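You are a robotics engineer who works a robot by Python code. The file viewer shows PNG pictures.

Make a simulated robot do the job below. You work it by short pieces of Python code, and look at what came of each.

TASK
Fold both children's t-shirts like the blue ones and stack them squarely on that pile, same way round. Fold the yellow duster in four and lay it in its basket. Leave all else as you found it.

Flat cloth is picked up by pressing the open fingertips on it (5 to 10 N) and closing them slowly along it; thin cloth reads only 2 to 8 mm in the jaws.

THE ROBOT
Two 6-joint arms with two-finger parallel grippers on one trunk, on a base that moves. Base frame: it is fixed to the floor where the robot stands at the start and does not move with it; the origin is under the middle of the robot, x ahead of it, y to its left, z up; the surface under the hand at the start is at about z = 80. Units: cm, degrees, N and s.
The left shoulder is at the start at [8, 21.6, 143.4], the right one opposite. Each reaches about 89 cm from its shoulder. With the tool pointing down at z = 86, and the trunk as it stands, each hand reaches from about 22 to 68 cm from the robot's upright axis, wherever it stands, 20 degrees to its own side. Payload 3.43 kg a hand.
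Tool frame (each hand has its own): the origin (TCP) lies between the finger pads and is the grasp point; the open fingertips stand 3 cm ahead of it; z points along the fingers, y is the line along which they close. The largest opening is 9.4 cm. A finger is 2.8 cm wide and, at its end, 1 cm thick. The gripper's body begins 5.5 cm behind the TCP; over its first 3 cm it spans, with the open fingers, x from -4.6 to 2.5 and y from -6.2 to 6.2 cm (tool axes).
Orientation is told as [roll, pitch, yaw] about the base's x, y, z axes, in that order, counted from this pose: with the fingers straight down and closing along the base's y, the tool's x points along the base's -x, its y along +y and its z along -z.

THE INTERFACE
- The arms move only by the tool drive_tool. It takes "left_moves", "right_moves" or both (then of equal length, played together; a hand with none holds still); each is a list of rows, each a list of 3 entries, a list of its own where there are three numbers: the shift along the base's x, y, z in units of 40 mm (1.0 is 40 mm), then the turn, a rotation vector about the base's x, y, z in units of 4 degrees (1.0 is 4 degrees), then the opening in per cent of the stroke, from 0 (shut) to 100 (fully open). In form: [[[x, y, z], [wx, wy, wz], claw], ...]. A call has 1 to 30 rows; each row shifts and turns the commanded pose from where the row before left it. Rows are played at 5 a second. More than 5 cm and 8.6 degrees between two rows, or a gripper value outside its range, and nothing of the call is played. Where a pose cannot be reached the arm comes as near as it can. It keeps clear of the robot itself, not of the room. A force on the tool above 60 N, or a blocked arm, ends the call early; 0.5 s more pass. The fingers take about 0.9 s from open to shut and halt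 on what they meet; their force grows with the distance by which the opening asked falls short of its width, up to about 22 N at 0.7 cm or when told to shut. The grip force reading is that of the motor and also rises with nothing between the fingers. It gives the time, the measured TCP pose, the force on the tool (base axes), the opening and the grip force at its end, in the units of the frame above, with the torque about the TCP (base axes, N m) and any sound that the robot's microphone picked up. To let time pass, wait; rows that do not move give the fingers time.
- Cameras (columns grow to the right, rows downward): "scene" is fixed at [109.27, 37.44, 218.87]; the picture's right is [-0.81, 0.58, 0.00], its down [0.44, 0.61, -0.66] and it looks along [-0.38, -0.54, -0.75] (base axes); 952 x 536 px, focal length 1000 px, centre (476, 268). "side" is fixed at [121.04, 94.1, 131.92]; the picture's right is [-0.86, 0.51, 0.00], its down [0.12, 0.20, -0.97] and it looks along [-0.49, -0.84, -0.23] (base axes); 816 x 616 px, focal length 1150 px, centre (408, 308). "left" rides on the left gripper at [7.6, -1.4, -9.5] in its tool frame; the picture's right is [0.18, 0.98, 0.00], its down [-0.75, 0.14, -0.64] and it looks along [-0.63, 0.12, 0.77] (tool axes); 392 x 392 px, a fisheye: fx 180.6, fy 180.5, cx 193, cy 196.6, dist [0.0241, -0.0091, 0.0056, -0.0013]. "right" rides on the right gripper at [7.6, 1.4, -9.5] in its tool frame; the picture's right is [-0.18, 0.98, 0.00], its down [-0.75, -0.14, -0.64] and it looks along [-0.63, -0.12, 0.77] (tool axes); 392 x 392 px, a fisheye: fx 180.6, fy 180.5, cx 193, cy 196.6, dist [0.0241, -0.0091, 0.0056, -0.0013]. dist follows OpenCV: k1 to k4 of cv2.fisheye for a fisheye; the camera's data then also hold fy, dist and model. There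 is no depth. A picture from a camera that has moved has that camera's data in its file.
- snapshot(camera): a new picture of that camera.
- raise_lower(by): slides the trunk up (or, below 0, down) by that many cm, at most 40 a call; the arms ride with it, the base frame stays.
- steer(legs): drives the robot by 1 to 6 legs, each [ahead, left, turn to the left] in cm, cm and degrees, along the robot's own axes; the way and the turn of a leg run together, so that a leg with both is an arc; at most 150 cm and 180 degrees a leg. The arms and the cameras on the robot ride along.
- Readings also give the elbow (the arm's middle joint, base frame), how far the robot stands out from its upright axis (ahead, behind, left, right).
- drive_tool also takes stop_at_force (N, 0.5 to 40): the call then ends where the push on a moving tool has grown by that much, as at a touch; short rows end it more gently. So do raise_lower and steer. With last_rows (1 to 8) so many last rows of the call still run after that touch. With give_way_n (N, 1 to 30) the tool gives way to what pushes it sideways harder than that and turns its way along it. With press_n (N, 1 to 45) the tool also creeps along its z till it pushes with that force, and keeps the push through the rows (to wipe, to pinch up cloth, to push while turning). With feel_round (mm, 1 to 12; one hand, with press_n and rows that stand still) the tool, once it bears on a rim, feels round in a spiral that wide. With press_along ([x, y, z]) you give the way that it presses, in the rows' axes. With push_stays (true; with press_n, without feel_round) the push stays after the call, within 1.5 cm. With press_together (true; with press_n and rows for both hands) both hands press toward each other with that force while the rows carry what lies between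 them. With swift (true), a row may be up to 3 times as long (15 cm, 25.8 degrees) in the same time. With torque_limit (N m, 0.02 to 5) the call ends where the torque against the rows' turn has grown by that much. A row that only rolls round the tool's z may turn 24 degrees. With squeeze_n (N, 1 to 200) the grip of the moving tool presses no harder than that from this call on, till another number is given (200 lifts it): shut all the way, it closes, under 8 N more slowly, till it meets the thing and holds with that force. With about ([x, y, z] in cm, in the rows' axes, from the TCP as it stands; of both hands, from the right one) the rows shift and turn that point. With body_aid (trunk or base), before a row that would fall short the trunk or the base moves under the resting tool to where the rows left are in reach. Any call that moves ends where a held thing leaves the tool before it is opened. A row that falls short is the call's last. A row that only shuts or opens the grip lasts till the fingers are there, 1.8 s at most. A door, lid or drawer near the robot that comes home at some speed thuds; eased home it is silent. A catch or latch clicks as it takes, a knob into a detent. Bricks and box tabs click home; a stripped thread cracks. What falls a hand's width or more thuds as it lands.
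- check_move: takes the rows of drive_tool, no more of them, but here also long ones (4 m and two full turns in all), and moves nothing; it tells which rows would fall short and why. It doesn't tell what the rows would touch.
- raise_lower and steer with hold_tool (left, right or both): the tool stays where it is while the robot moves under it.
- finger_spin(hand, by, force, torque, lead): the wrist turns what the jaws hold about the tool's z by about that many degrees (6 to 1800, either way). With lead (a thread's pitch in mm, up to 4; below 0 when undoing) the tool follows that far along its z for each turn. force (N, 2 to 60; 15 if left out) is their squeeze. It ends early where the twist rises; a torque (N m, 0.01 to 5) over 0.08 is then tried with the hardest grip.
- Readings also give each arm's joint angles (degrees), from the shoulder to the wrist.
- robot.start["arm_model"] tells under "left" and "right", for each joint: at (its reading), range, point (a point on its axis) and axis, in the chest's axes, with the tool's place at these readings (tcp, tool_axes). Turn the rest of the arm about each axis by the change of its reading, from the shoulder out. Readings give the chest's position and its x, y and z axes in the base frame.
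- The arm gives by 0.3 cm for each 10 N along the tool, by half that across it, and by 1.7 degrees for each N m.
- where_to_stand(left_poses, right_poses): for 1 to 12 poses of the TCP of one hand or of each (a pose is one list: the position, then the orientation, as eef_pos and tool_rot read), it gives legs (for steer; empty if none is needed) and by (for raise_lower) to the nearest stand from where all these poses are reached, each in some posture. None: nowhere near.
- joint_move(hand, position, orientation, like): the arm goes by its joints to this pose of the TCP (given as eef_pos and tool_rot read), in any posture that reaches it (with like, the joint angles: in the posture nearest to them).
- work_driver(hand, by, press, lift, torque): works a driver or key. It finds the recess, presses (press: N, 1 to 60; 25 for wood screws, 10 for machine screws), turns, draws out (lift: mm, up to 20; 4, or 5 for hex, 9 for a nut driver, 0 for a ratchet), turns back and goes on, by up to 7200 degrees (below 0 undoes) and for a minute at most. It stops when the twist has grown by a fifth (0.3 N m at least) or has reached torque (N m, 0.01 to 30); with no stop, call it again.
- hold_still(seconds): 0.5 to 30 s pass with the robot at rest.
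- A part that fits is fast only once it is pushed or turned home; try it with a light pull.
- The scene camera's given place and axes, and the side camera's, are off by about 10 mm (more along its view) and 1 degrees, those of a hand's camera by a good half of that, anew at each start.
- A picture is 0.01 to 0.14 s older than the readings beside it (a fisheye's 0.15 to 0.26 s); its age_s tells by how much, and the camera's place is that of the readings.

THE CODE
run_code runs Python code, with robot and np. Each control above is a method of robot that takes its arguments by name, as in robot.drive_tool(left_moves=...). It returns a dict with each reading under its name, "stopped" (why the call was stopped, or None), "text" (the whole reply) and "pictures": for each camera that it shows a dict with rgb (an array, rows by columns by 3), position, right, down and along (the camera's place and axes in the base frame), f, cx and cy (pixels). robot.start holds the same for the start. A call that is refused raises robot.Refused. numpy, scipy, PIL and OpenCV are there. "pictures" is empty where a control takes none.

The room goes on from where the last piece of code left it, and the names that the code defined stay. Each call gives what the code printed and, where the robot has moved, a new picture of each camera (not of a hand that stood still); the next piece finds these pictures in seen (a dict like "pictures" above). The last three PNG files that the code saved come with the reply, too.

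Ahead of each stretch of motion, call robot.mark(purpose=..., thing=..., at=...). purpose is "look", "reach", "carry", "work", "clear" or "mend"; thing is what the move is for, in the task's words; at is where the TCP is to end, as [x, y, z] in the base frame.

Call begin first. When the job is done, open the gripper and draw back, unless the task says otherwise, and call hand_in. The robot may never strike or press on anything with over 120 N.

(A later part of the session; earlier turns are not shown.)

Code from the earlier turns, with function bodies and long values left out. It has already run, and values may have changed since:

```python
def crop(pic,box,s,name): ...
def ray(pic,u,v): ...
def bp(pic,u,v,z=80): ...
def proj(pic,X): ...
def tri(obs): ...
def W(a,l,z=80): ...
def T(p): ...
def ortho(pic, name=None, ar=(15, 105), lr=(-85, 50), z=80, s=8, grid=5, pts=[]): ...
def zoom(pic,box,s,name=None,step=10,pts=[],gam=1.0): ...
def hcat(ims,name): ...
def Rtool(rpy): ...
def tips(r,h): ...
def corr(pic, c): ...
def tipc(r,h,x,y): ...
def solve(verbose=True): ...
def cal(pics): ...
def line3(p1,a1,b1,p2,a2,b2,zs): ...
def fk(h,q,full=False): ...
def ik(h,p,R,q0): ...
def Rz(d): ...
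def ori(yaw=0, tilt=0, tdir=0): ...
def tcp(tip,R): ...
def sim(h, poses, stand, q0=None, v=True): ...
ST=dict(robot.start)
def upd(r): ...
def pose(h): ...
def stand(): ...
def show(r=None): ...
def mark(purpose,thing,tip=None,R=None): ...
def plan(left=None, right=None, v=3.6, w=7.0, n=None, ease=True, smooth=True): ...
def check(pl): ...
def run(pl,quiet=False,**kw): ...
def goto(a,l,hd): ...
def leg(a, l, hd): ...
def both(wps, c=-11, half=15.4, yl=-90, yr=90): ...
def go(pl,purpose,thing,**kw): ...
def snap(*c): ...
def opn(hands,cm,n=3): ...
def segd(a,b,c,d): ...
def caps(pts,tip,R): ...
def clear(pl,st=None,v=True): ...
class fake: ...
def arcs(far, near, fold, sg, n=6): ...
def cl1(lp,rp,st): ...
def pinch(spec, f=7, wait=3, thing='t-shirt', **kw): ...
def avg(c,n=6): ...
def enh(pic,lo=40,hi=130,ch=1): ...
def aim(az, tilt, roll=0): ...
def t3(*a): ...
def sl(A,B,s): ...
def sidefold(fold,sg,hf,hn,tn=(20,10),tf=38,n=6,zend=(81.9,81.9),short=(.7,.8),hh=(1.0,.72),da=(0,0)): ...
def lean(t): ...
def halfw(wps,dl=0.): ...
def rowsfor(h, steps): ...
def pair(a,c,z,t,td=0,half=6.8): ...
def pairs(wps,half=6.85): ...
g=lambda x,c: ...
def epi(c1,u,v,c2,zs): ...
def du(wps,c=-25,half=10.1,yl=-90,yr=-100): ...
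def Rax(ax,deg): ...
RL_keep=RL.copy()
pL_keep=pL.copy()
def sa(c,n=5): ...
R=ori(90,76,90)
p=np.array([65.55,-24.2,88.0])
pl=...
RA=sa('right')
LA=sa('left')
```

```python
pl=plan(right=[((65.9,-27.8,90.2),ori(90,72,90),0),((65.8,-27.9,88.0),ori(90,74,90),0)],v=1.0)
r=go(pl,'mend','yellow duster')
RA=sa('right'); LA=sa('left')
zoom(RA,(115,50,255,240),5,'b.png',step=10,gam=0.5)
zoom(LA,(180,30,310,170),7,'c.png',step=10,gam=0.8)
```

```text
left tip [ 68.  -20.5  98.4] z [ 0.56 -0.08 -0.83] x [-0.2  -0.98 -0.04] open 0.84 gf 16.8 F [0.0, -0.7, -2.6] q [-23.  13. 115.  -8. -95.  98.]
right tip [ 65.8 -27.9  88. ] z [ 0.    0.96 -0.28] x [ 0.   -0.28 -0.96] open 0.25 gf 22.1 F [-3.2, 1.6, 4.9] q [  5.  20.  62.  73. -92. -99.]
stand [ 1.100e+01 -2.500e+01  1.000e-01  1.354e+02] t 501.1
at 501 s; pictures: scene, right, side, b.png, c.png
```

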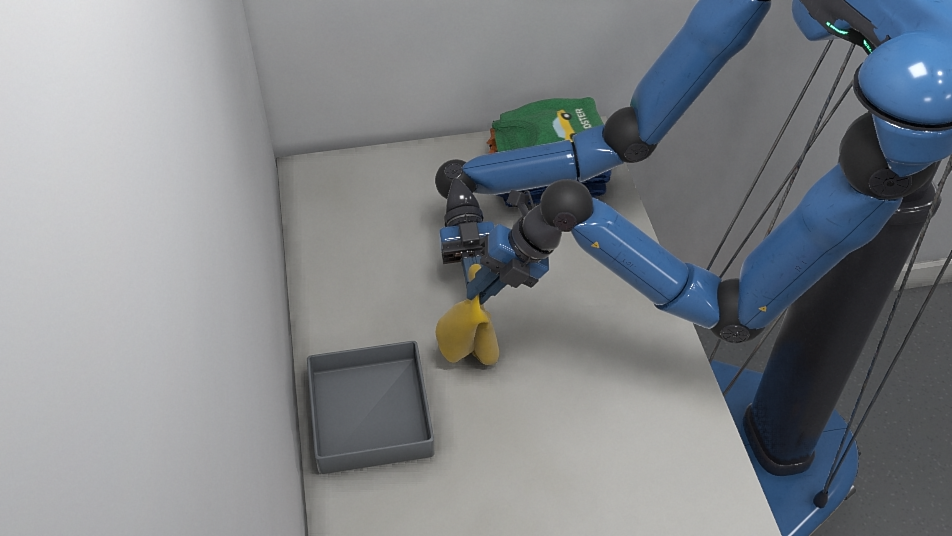

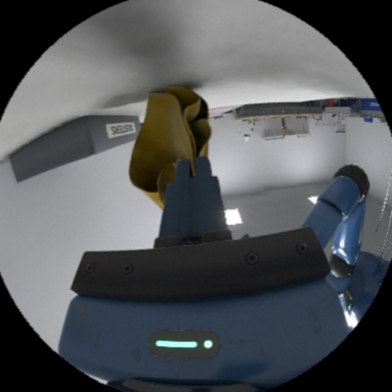

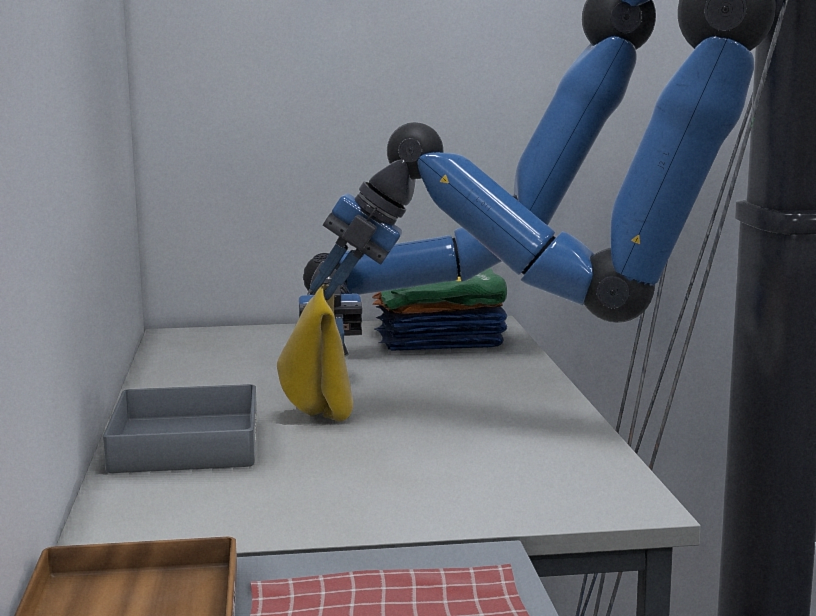

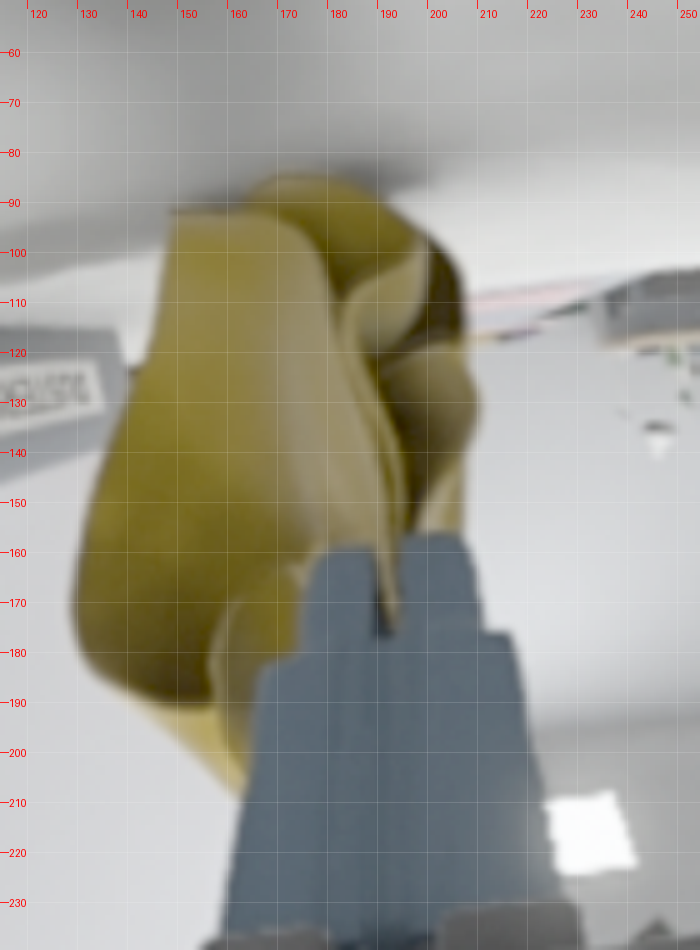

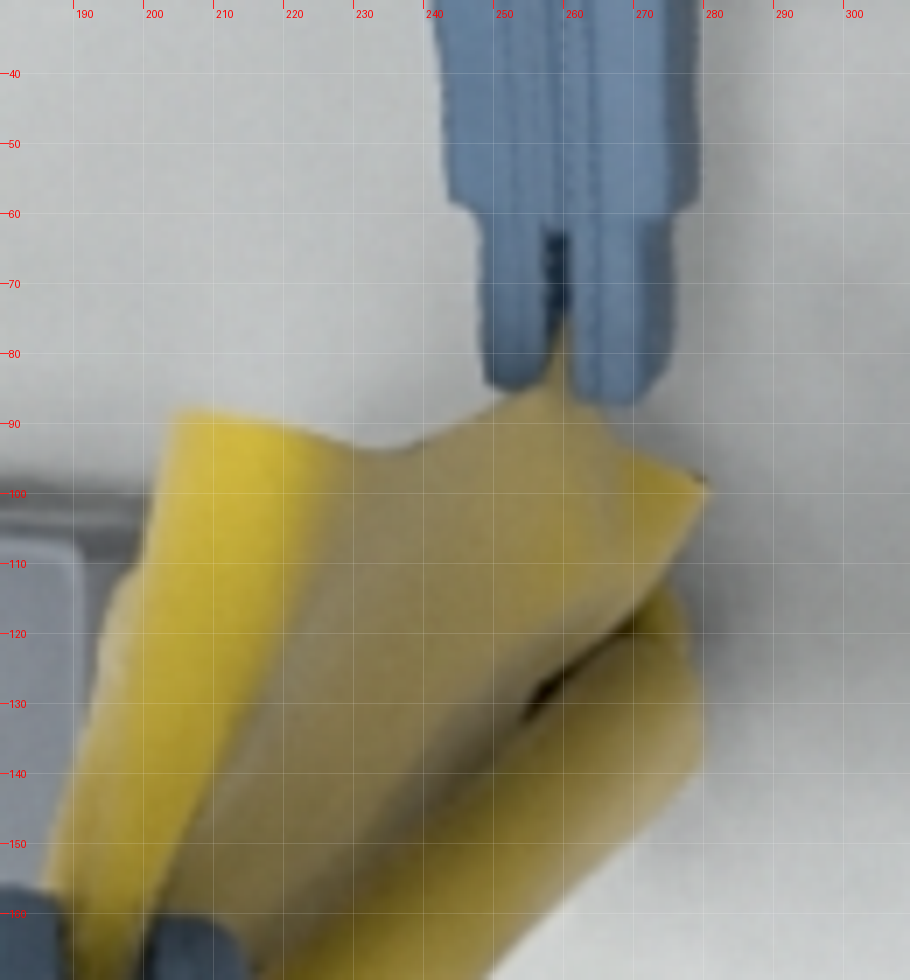

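```python
R=ori(90,74,90)
pl=plan(right=[((65.8,-27.2,88.9),R,0)],n=2)
r=go(pl,'mend','yellow duster',quiet=True)
opn(['right'],2.2,n=4)
RA=sa('right'); LA=sa('left')
print(pose('right')[0])
zoom(RA,(115,50,255,240),5,'b.png',step=10,gam=0.5)
zoom(LA,(220,50,300,130),12,'c.png',step=5,gam=0.8)
```

```text
[ 65.7259261  -27.20481391  88.86311942]
at 504 s; pictures: scene, right, side, b.png, c.png
```

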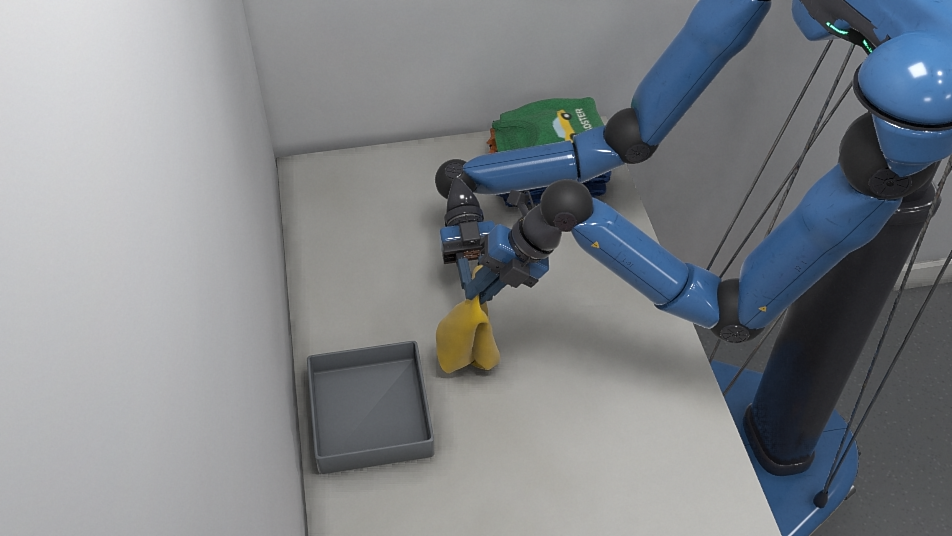

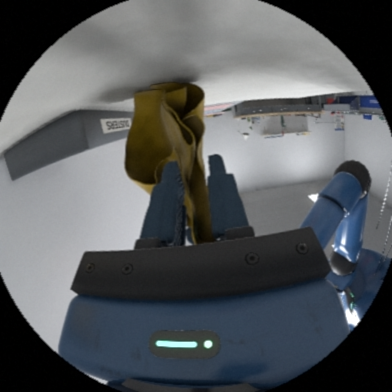

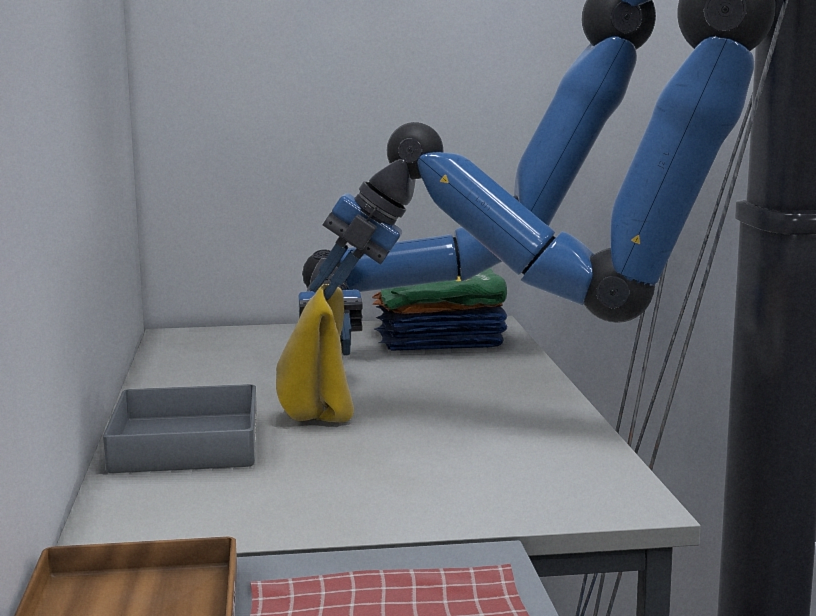

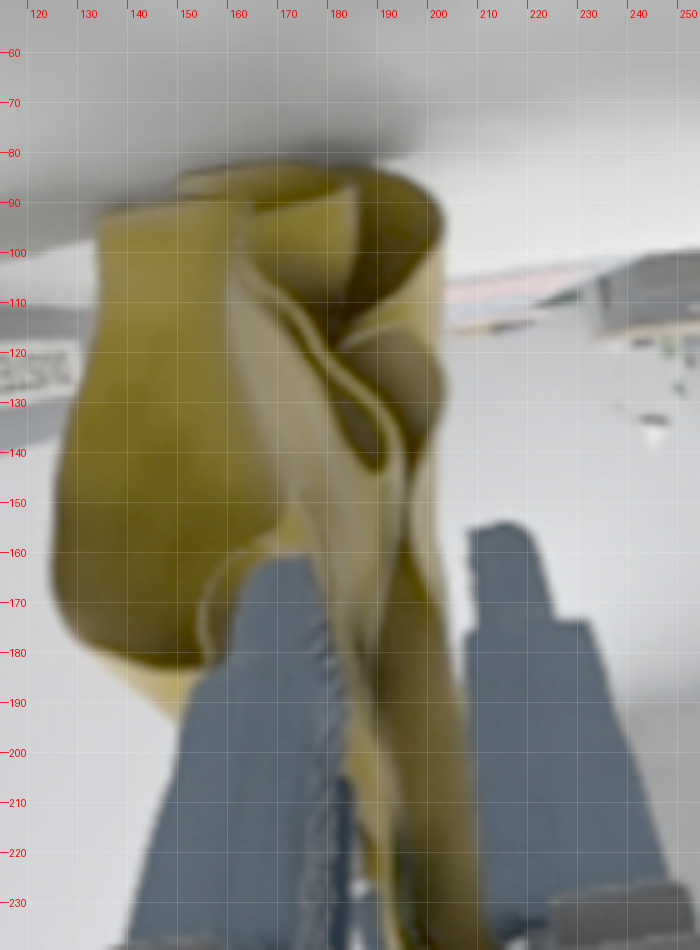

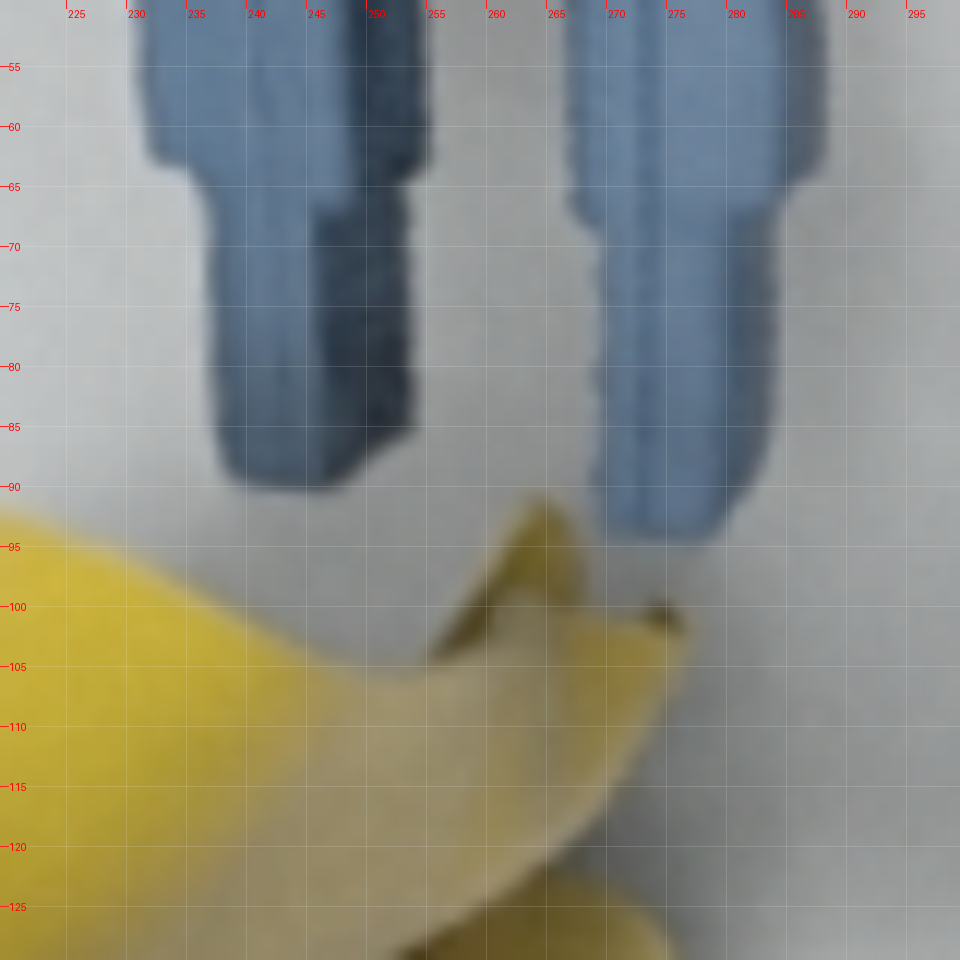

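```python
print('MT top', t3((RA,190,144),(LA,264.5,91)))
print('B1 kink', t3((RA,197,152),(LA,262,99)), t3((RA,198,160),(LA,262,99)))
print('B1c', t3((RA,203,127),(LA,276.5,102)), t3((RA,195,115),(LA,274,100)))
eR=[(209,225),(207,200),(204,180),(200,167),(197,155),(197,145),(201,135),(204,126),(200,118)]
eL=[(245,105),(252,106),(257,104),(260,101),(262,99),(266,100),(270,101),(276,102)]
for u,v in eL:
    best=None
    for i in range(len(eR)-1):
        for s in np.linspace(0,1,8):
            q=np.array(eR[i])*(1-s)+np.array(eR[i+1])*s
            p,res=t3((RA,*q),(LA,u,v)); e=sum(np.linalg.norm(x) for x in res[0])
            if best is None or e<best[0]: best=(e,p,q)
    print((u,v),np.round(best[0],1),best[1],np.round(best[2]))
for l_,z_,t_ in ((-26.3,86.6,74),(-26.2,87.0,74)):
    p=np.array([65.6,l_,z_]);R=ori(90,t_,90)
    print(l_,z_,t_,[np.round(proj(LA,W(*(p+R[:,0]*sx))),1).tolist() for sx in (-1.4,0,1.4)], 'cam',np.round(p+R@np.array([7.6,1.4,-12.5]),1))
```

```text
MT top (array([ 65.8, -27. ,  86.7]), ([array([-1.5,  0.7]), array([1. , 0.3])],))
B1 kink (array([ 65.6, -26. ,  87.6]), ([array([-3.4,  1.5]), array([2.6, 0.6])],)) (array([ 65.6, -26. ,  88.2]), ([array([-2.3,  1. ]), array([1.8, 0.5])],))
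B1c (array([ 64.5, -25.9,  85.6]), ([array([-0.5,  0.2]), array([0.3, 0.1])],)) (array([ 65. , -26. ,  84.5]), ([array([-0.9,  0.3]), array([0.6, 0.1])],))
(245, 105) 0.8 [ 65.5 -25.7  94.9] [209. 225.]
(252, 106) 0.6 [ 65.3 -25.6  93.3] [208. 211.]
(257, 104) 0.6 [ 65.2 -25.8  92.5] [207. 204.]
(260, 101) 0.0 [ 65.2 -26.   91.4] [206. 194.]
(262, 99) 0.0 [ 65.2 -26.2  90.8] [205. 189.]
(266, 100) 0.0 [ 65.4 -26.   88.1] [198. 158.]
(270, 101) 0.2 [ 65.2 -25.9  86.8] [198. 144.]
(276, 102) 0.2 [ 64.6 -25.9  85.9] [202. 131.]
-26.3 86.6 74 [[264.1, 100.5], [267.0, 97.2], [269.5, 94.2]] cam [ 64.2 -40.4  82.7]
-26.2 87.0 74 [[263.2, 101.5], [266.1, 98.0], [268.8, 94.9]] cam [ 64.2 -40.3  83.1]
at 504 s; pictures: none, as the robot has not moved
```

```python
R=ori(90,62,90);p=np.array([65.7,-27.2,86.0])
pl=plan(right=[((65.7,-27.7,87.3),ori(90,68,90),2.0),(p,R,1.8)],n=5)
r=go(pl,'mend','yellow duster')
RA=sa('right'); LA=sa('left')
p,R=pose('right')
print([np.round(proj(LA,W(*(p+R[:,0]*sx))),1).tolist() for sx in (-1.4,0,1.4)],[np.round(proj(RA,W(*(p+R[:,0]*sx))),1).tolist() for sx in (-1.4,0,1.4)])
zoom(RA,(150,110,240,220),9,'b.png',step=10,gam=0.5)
zoom(LA,(220,50,300,130),12,'c.png',step=5,gam=0.8)
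```

```text
left tip [ 68.1 -20.5  98.5] z [ 0.56 -0.08 -0.83] x [-0.2  -0.98 -0.04] open 0.84 gf 16.6 F [0.3, -0.3, -1.6] q [-23.  13. 115.  -8. -95.  98.]
right tip [ 65.8 -27.2  86. ] z [-0.    0.89 -0.46] x [-0.   -0.46 -0.89] open 1.92 gf 0.0 F [-4.1, 0.4, 3.8] q [  2.  19.  68.  62. -90. -93.]
stand [ 1.100e+01 -2.500e+01  1.000e-01  1.354e+02] t 505.3
[[264.5, 94.6], [267.3, 89.5], [269.8, 84.9]] [[197.8, 186.0], [194.8, 172.0], [191.4, 156.5]]
at 505 s; pictures: scene, right, side, b.png, c.png
```

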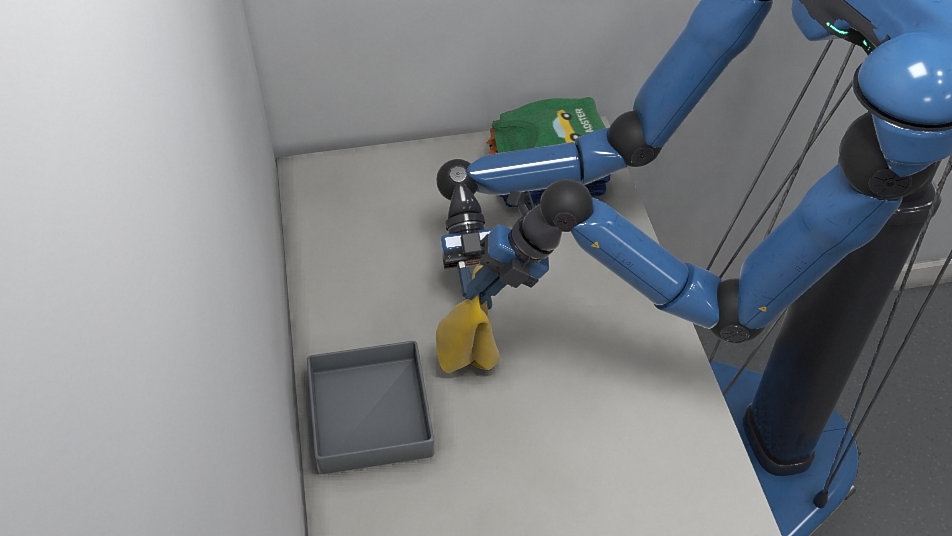

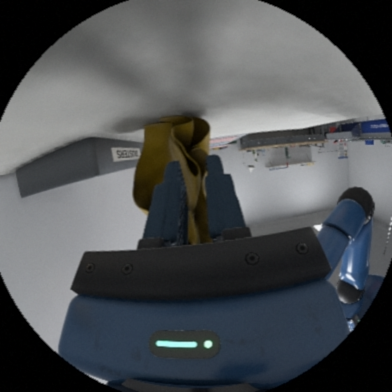

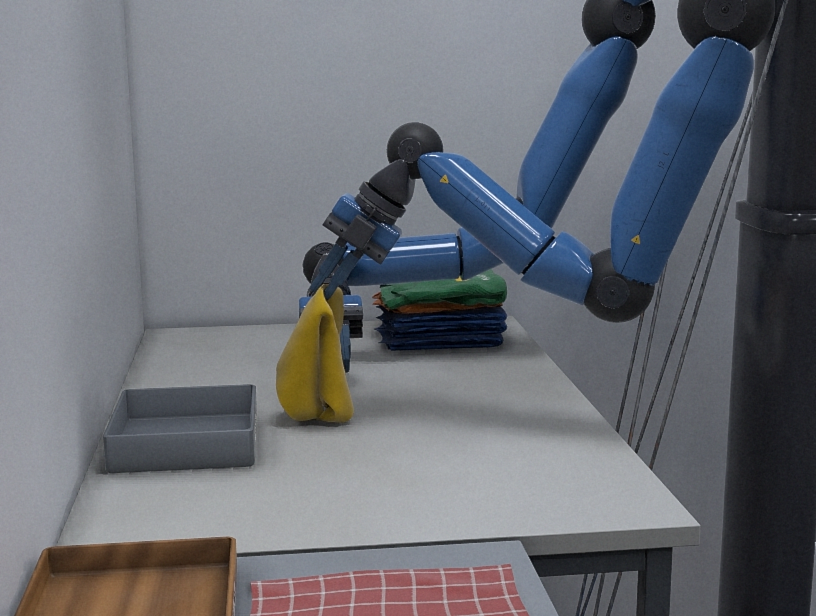

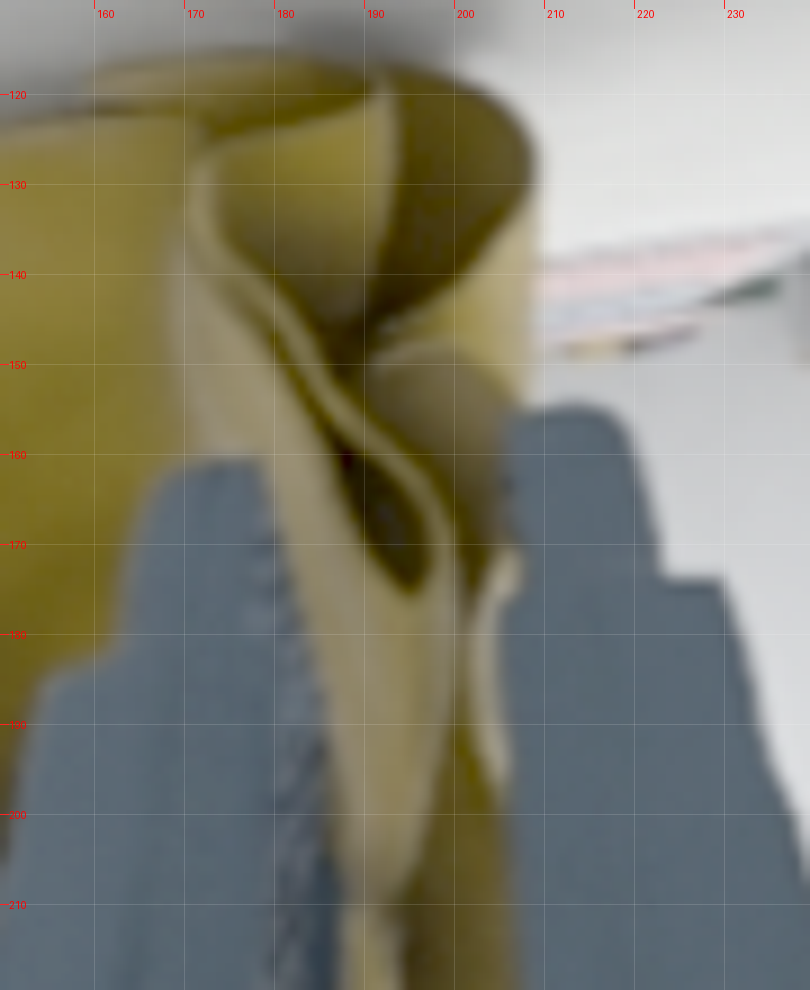

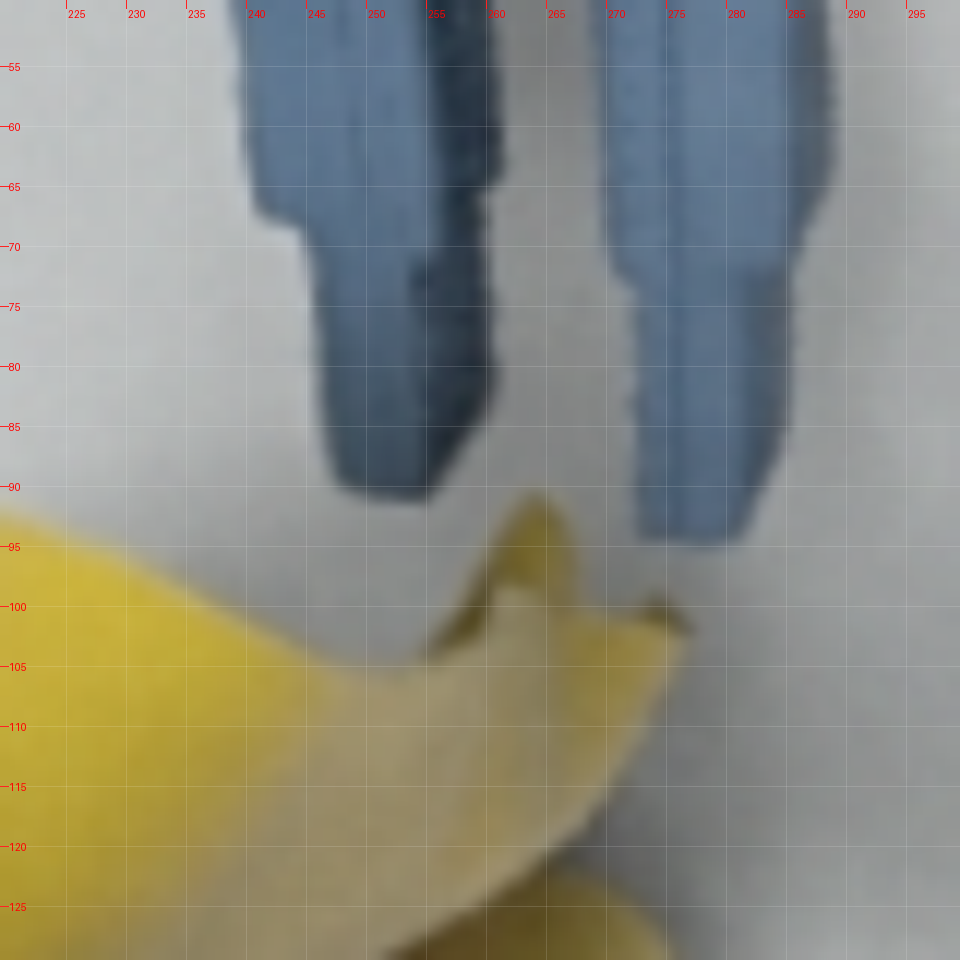

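```python
p,R=pose('right')
pl=plan(right=[(p+[0.05,0.33,-0.55],ori(90,62,90),1.8)],n=2)
r=go(pl,'mend','yellow duster',quiet=True)
opn(['right'],0,n=5)
print(ST['right_opening'],ST['right_grasp_force'],pose('right')[0])
RA=sa('right'); LA=sa('left')
zoom(RA,(150,110,240,220),9,'b.png',step=10,gam=0.5)
zoom(LA,(220,50,300,130),12,'c.png',step=5,gam=0.8)
```

```text
0.19 22.0 [ 65.80256039 -26.85901897  85.49697297]
at 508 s; pictures: scene, right, side, b.png, c.png
```

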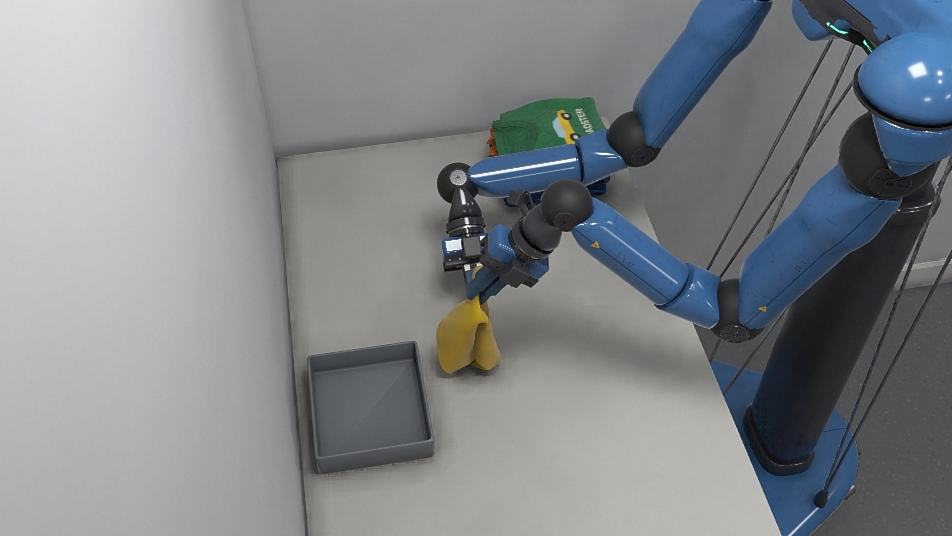

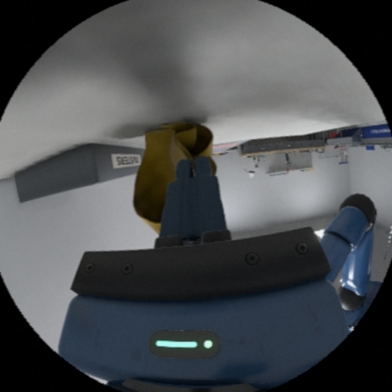

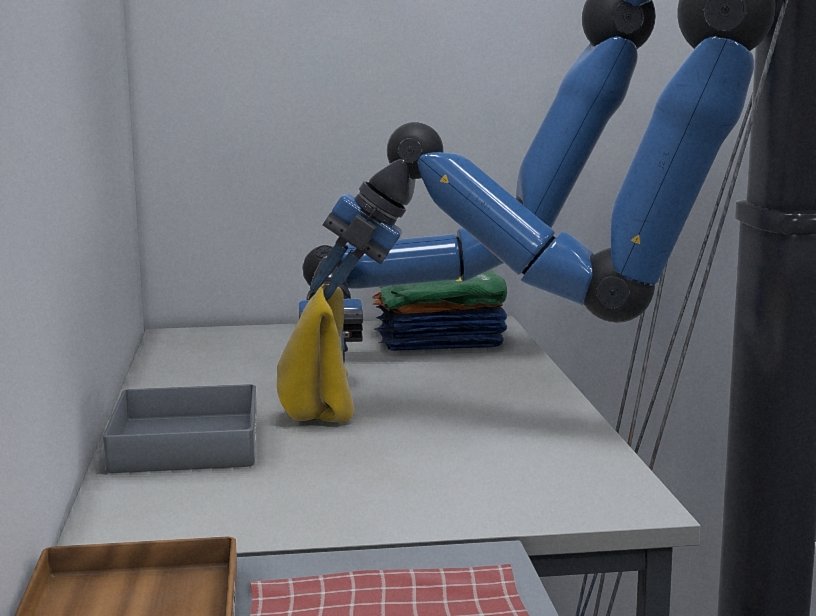

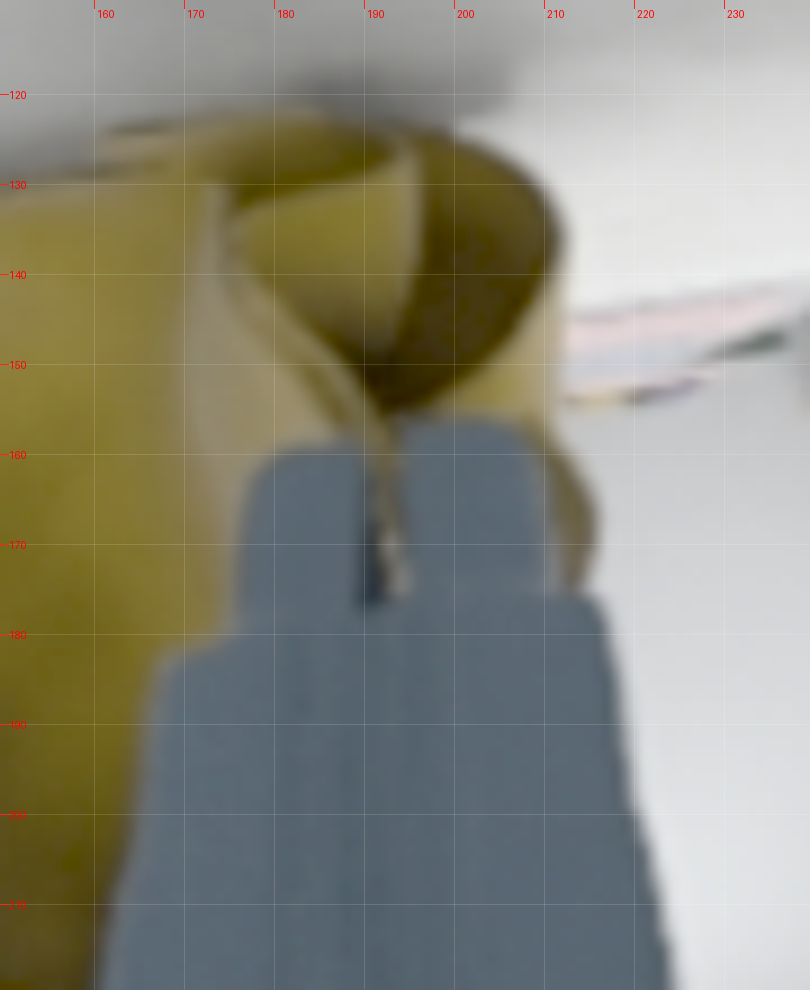

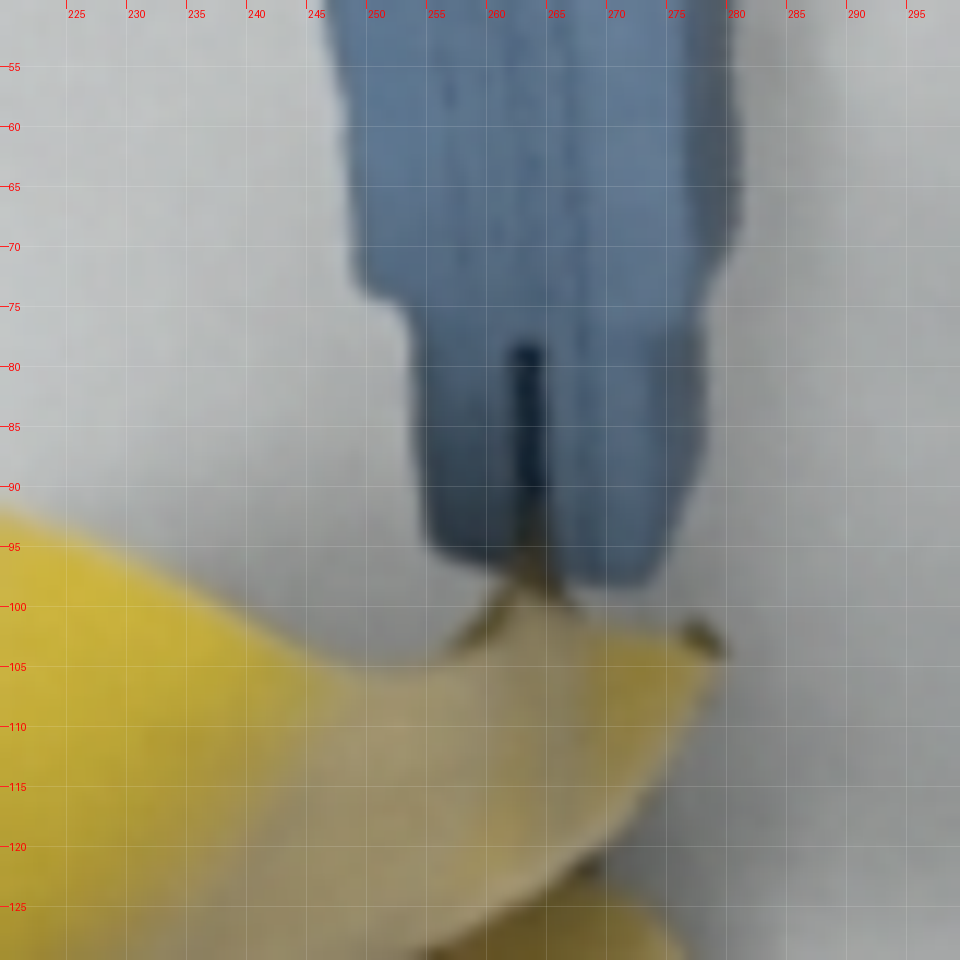

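```python
pl=plan(right=[((65.8,-27.7,87.0),ori(90,60,90),0),((65.9,-28.3,89.5),ori(90,56,90),0),((66.1,-28.4,92.0),ori(90,52,90),0)],v=1.3)
print(clear(pl))
r=go(pl,'mend','yellow duster')
RA=sa('right'); LA=sa('left')
zoom(RA,(115,50,255,240),5,'b.png',step=10,gam=0.5)
zoom(LA,(180,30,310,170),7,'c.png',step=10,gam=0.8)
```

```text
clear [12, 11, 11, 10, 9, 9, 8, 7]
left err max 0.0 dq max [0. 0. 0. 0. 0. 0.] end q [-23.  13. 115.  -8. -95.  98.]
right err max 0.0 dq max [0. 0. 4. 2. 2. 3.] end q [  1.  19.  85.  53. -99. -79.]
7.124749879113524
left tip [ 68.  -20.5  98.5] z [ 0.56 -0.08 -0.83] x [-0.2  -0.98 -0.04] open 0.84 gf 17.1 F [0.2, -0.4, -1.5] q [-23.  13. 115.  -8. -95.  98.]
right tip [ 66.1 -28.4  91.9] z [ 0.    0.79 -0.62] x [-0.01 -0.62 -0.79] open 0.19 gf 21.6 F [-2.2, 0.4, 1.8] q [  1.  19.  85.  53. -99. -79.]
stand [ 1.100e+01 -2.500e+01  1.000e-01  1.354e+02] t 509.7
at 510 s; pictures: scene, right, side, b.png, c.png
```

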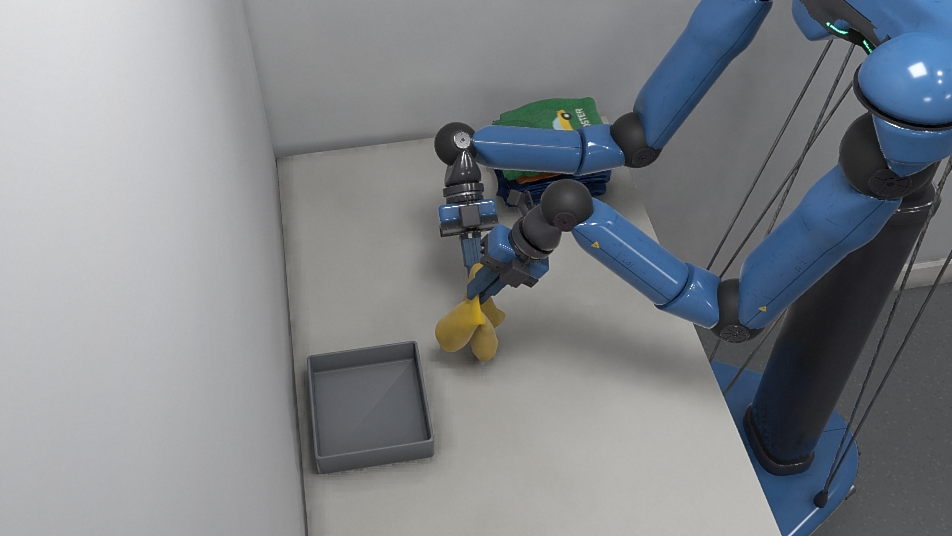

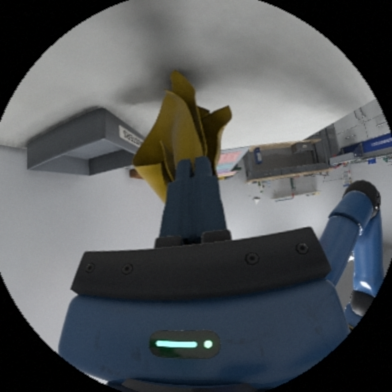

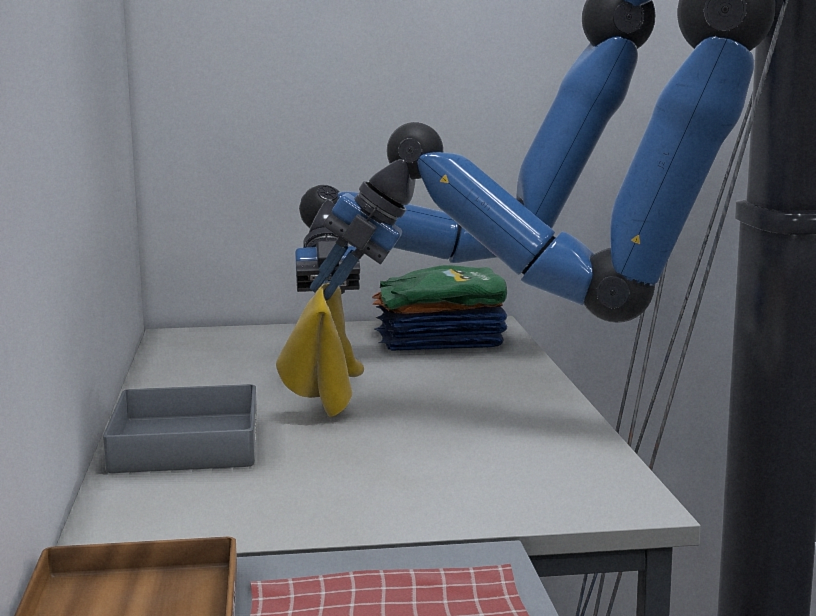

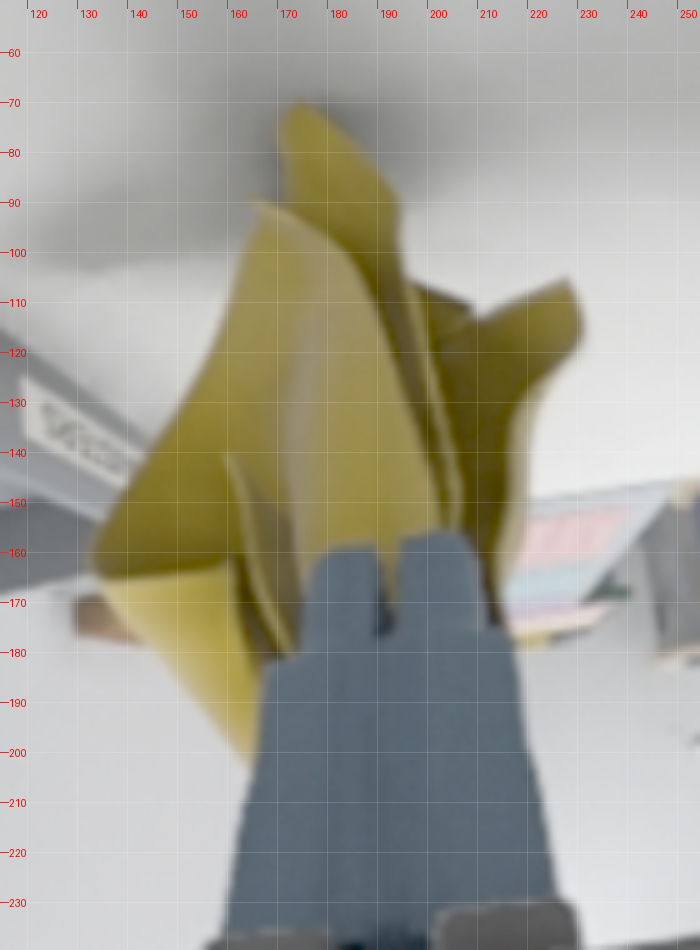

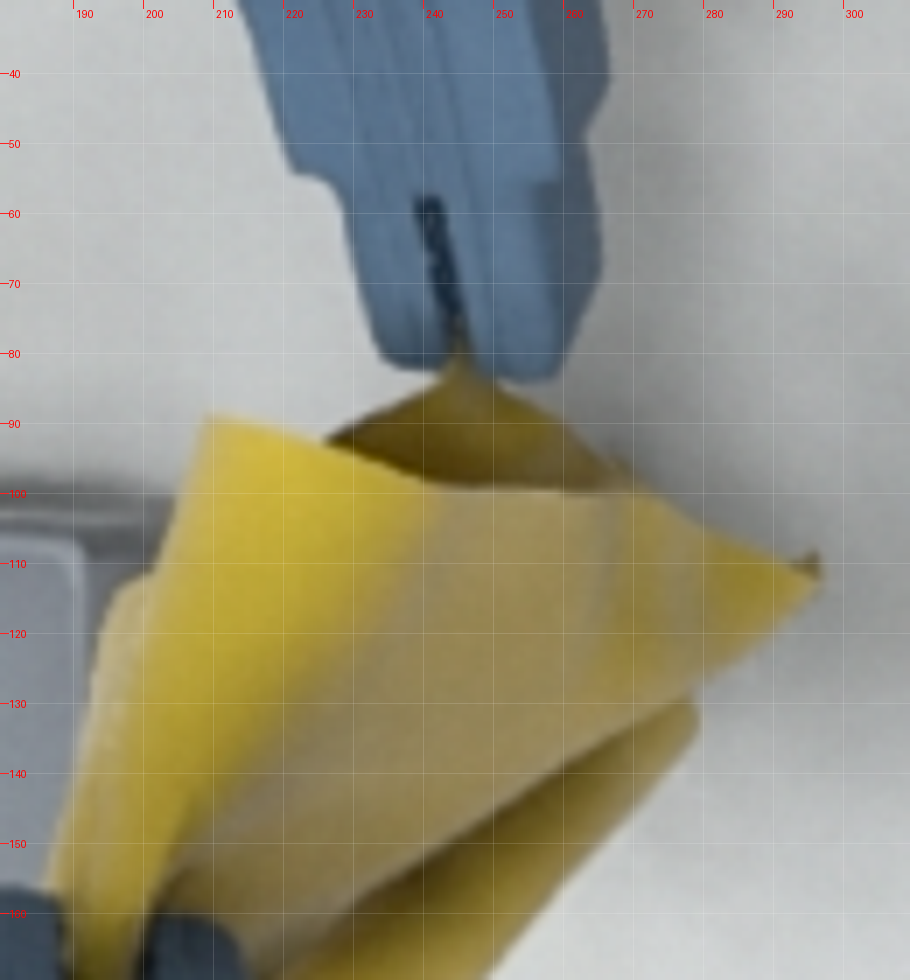

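```python
SC=sa('scene'); SD=sa('side')
zoom(SC,(425,240,520,375),8,'a.png',step=10,gam=0.8)
zoom(SD,(265,255,375,430),6,'b.png',step=10,gam=0.7)
zoom(LA,(200,60,290,130),11,'c.png',step=5,gam=0.5)
for p in [(66.1,-27.5,93),(66.5,-24,93.8),(67,-20,94.5),(67.3,-16.5,95),(66.8,-26.9,98.2)]:
    print(p,np.round(proj(LA,W(*p)),1),np.round(proj(SC,W(*p)),1),np.round(proj(SD,W(*p)),1))
```

```text
(66.1, -27.5, 93) [246.7  83.5] [477.1 281.4] [331.1 318.5]
(66.5, -24, 93.8) [236.4 122.1] [478.7 294.7] [329.6 318.9]
(67, -20, 94.5) [224.8 164.1] [480.3 311.4] [327.4 320.9]
(67.3, -16.5, 95) [217. 196.] [482.6 326.9] [326.4 323.5]
(66.8, -26.9, 98.2) [210.   88.3] [473.4 263.9] [325.6 284.1]
at 510 s; pictures: a.png, b.png, c.png
```

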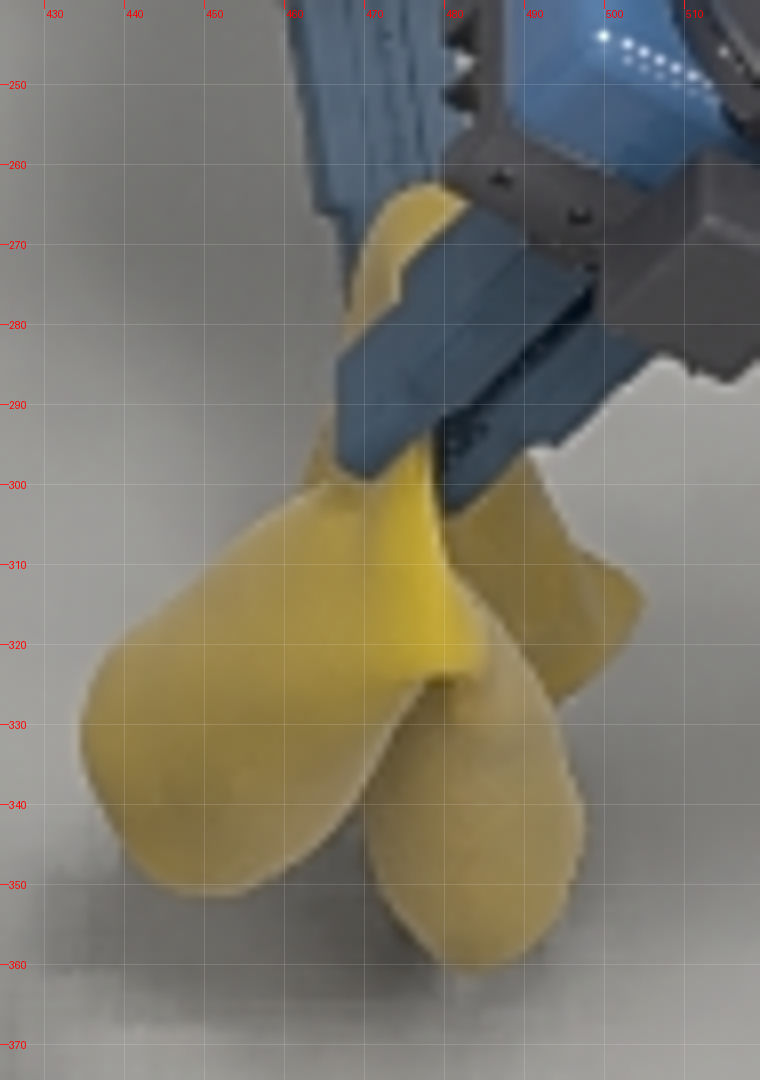

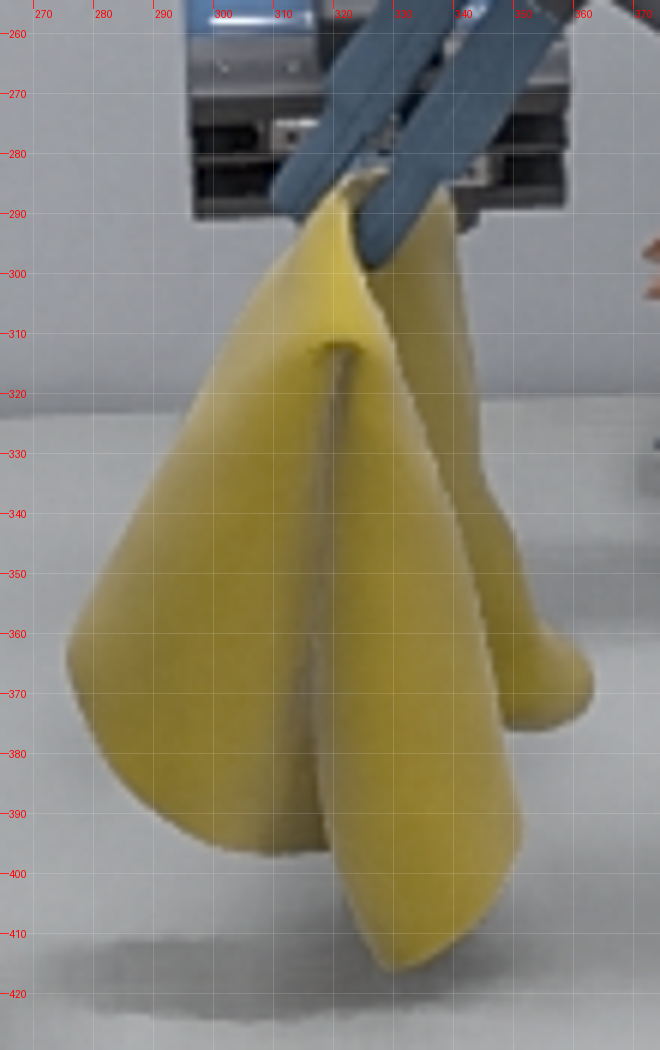

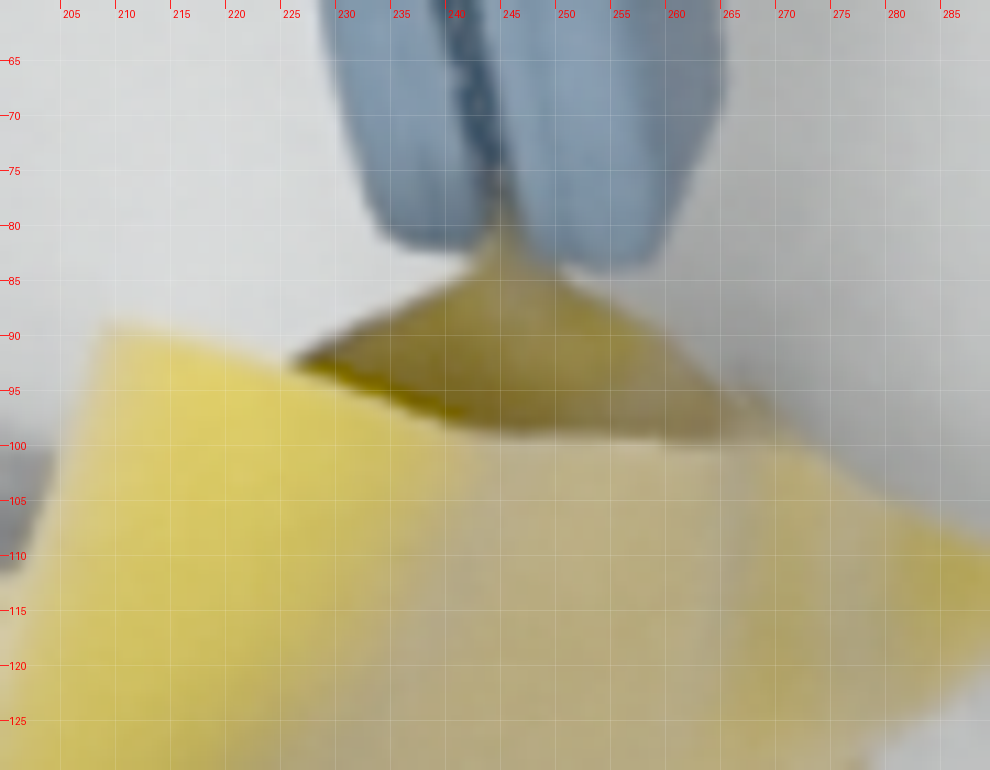

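```python
print('C',t3((SD,321,312),(SC,480,324)))
for t_ in (48,42,36):
    R=ori(90,t_,90); tip=np.array([66.3,-27.1,97.2])+1.4*R[:,0]
    pl=plan(right=[(tip,R,0)],n=5); print(t_,np.round(tip,1),clear(pl,v=False))
```

```text
C (array([ 67.9, -15.8,  96.8]), ([array([ 0.7, -0.1]), array([-0.5,  0.1])],))
48 [ 66.3 -28.   96.2] 3.8477451493364283
42 [ 66.3 -28.1  96.3] 2.8421124748176227
36 [ 66.3 -28.2  96.4] 1.8307620918939316
at 510 s; pictures: none, as the robot has not moved
```

```python
R=ori(90,44,90); tip=np.array([66.3,-27.2,97.2])+1.4*R[:,0]
pL,RL=pose('left')
pl=plan(right=[((66.2,-28.4,94.3),ori(90,48,90),0),(tip,R,0)],left=[(pL,ori(78,37,-9),0),(pL,ori(78,40,-10),0)],n=6); print(clear(pl))
r=go(pl,'mend','yellow duster')
RA=sa('right'); LA=sa('left'); SC=sa('scene'); SD=sa('side')
zoom(RA,(115,50,255,240),5,'b.png',step=10,gam=0.5)
zoom(LA,(170,30,320,200),6,'c.png',step=10,gam=0.8)
zoom(SD,(255,255,385,430),6,'a.png',step=10,gam=0.7)
```

```text
clear [7, 7, 6, 5, 5, 4, 4]
left err max 0.0 dq max [0. 1. 1. 0. 2. 0.] end q [-23.   9. 118.  -8. -88.  98.]
right err max 0.0 dq max [1. 1. 2. 2. 2. 2.] end q [  -2.   22.   93.   46. -106.  -71.]
3.7585932759057377
left tip [ 68.  -20.5  98.5] z [ 0.63 -0.11 -0.77] x [-0.2  -0.98 -0.02] open 0.78 gf 15.7 F [0.2, 0.1, -0.3] q [-23.  10. 118.  -8. -88.  98.]
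right tip [ 66.3 -28.2  96.3] z [ 0.    0.7  -0.72] x [ 0.01 -0.72 -0.7 ] open 0.19 gf 21.9 F [-2.1, 0.1, 1.8] q [  -2.   22.   93.   46. -106.  -71.]
stand [ 1.100e+01 -2.500e+01  1.000e-01  1.354e+02] t 511.4
at 512 s; pictures: scene, right, left, side, b.png, c.png, a.png
```

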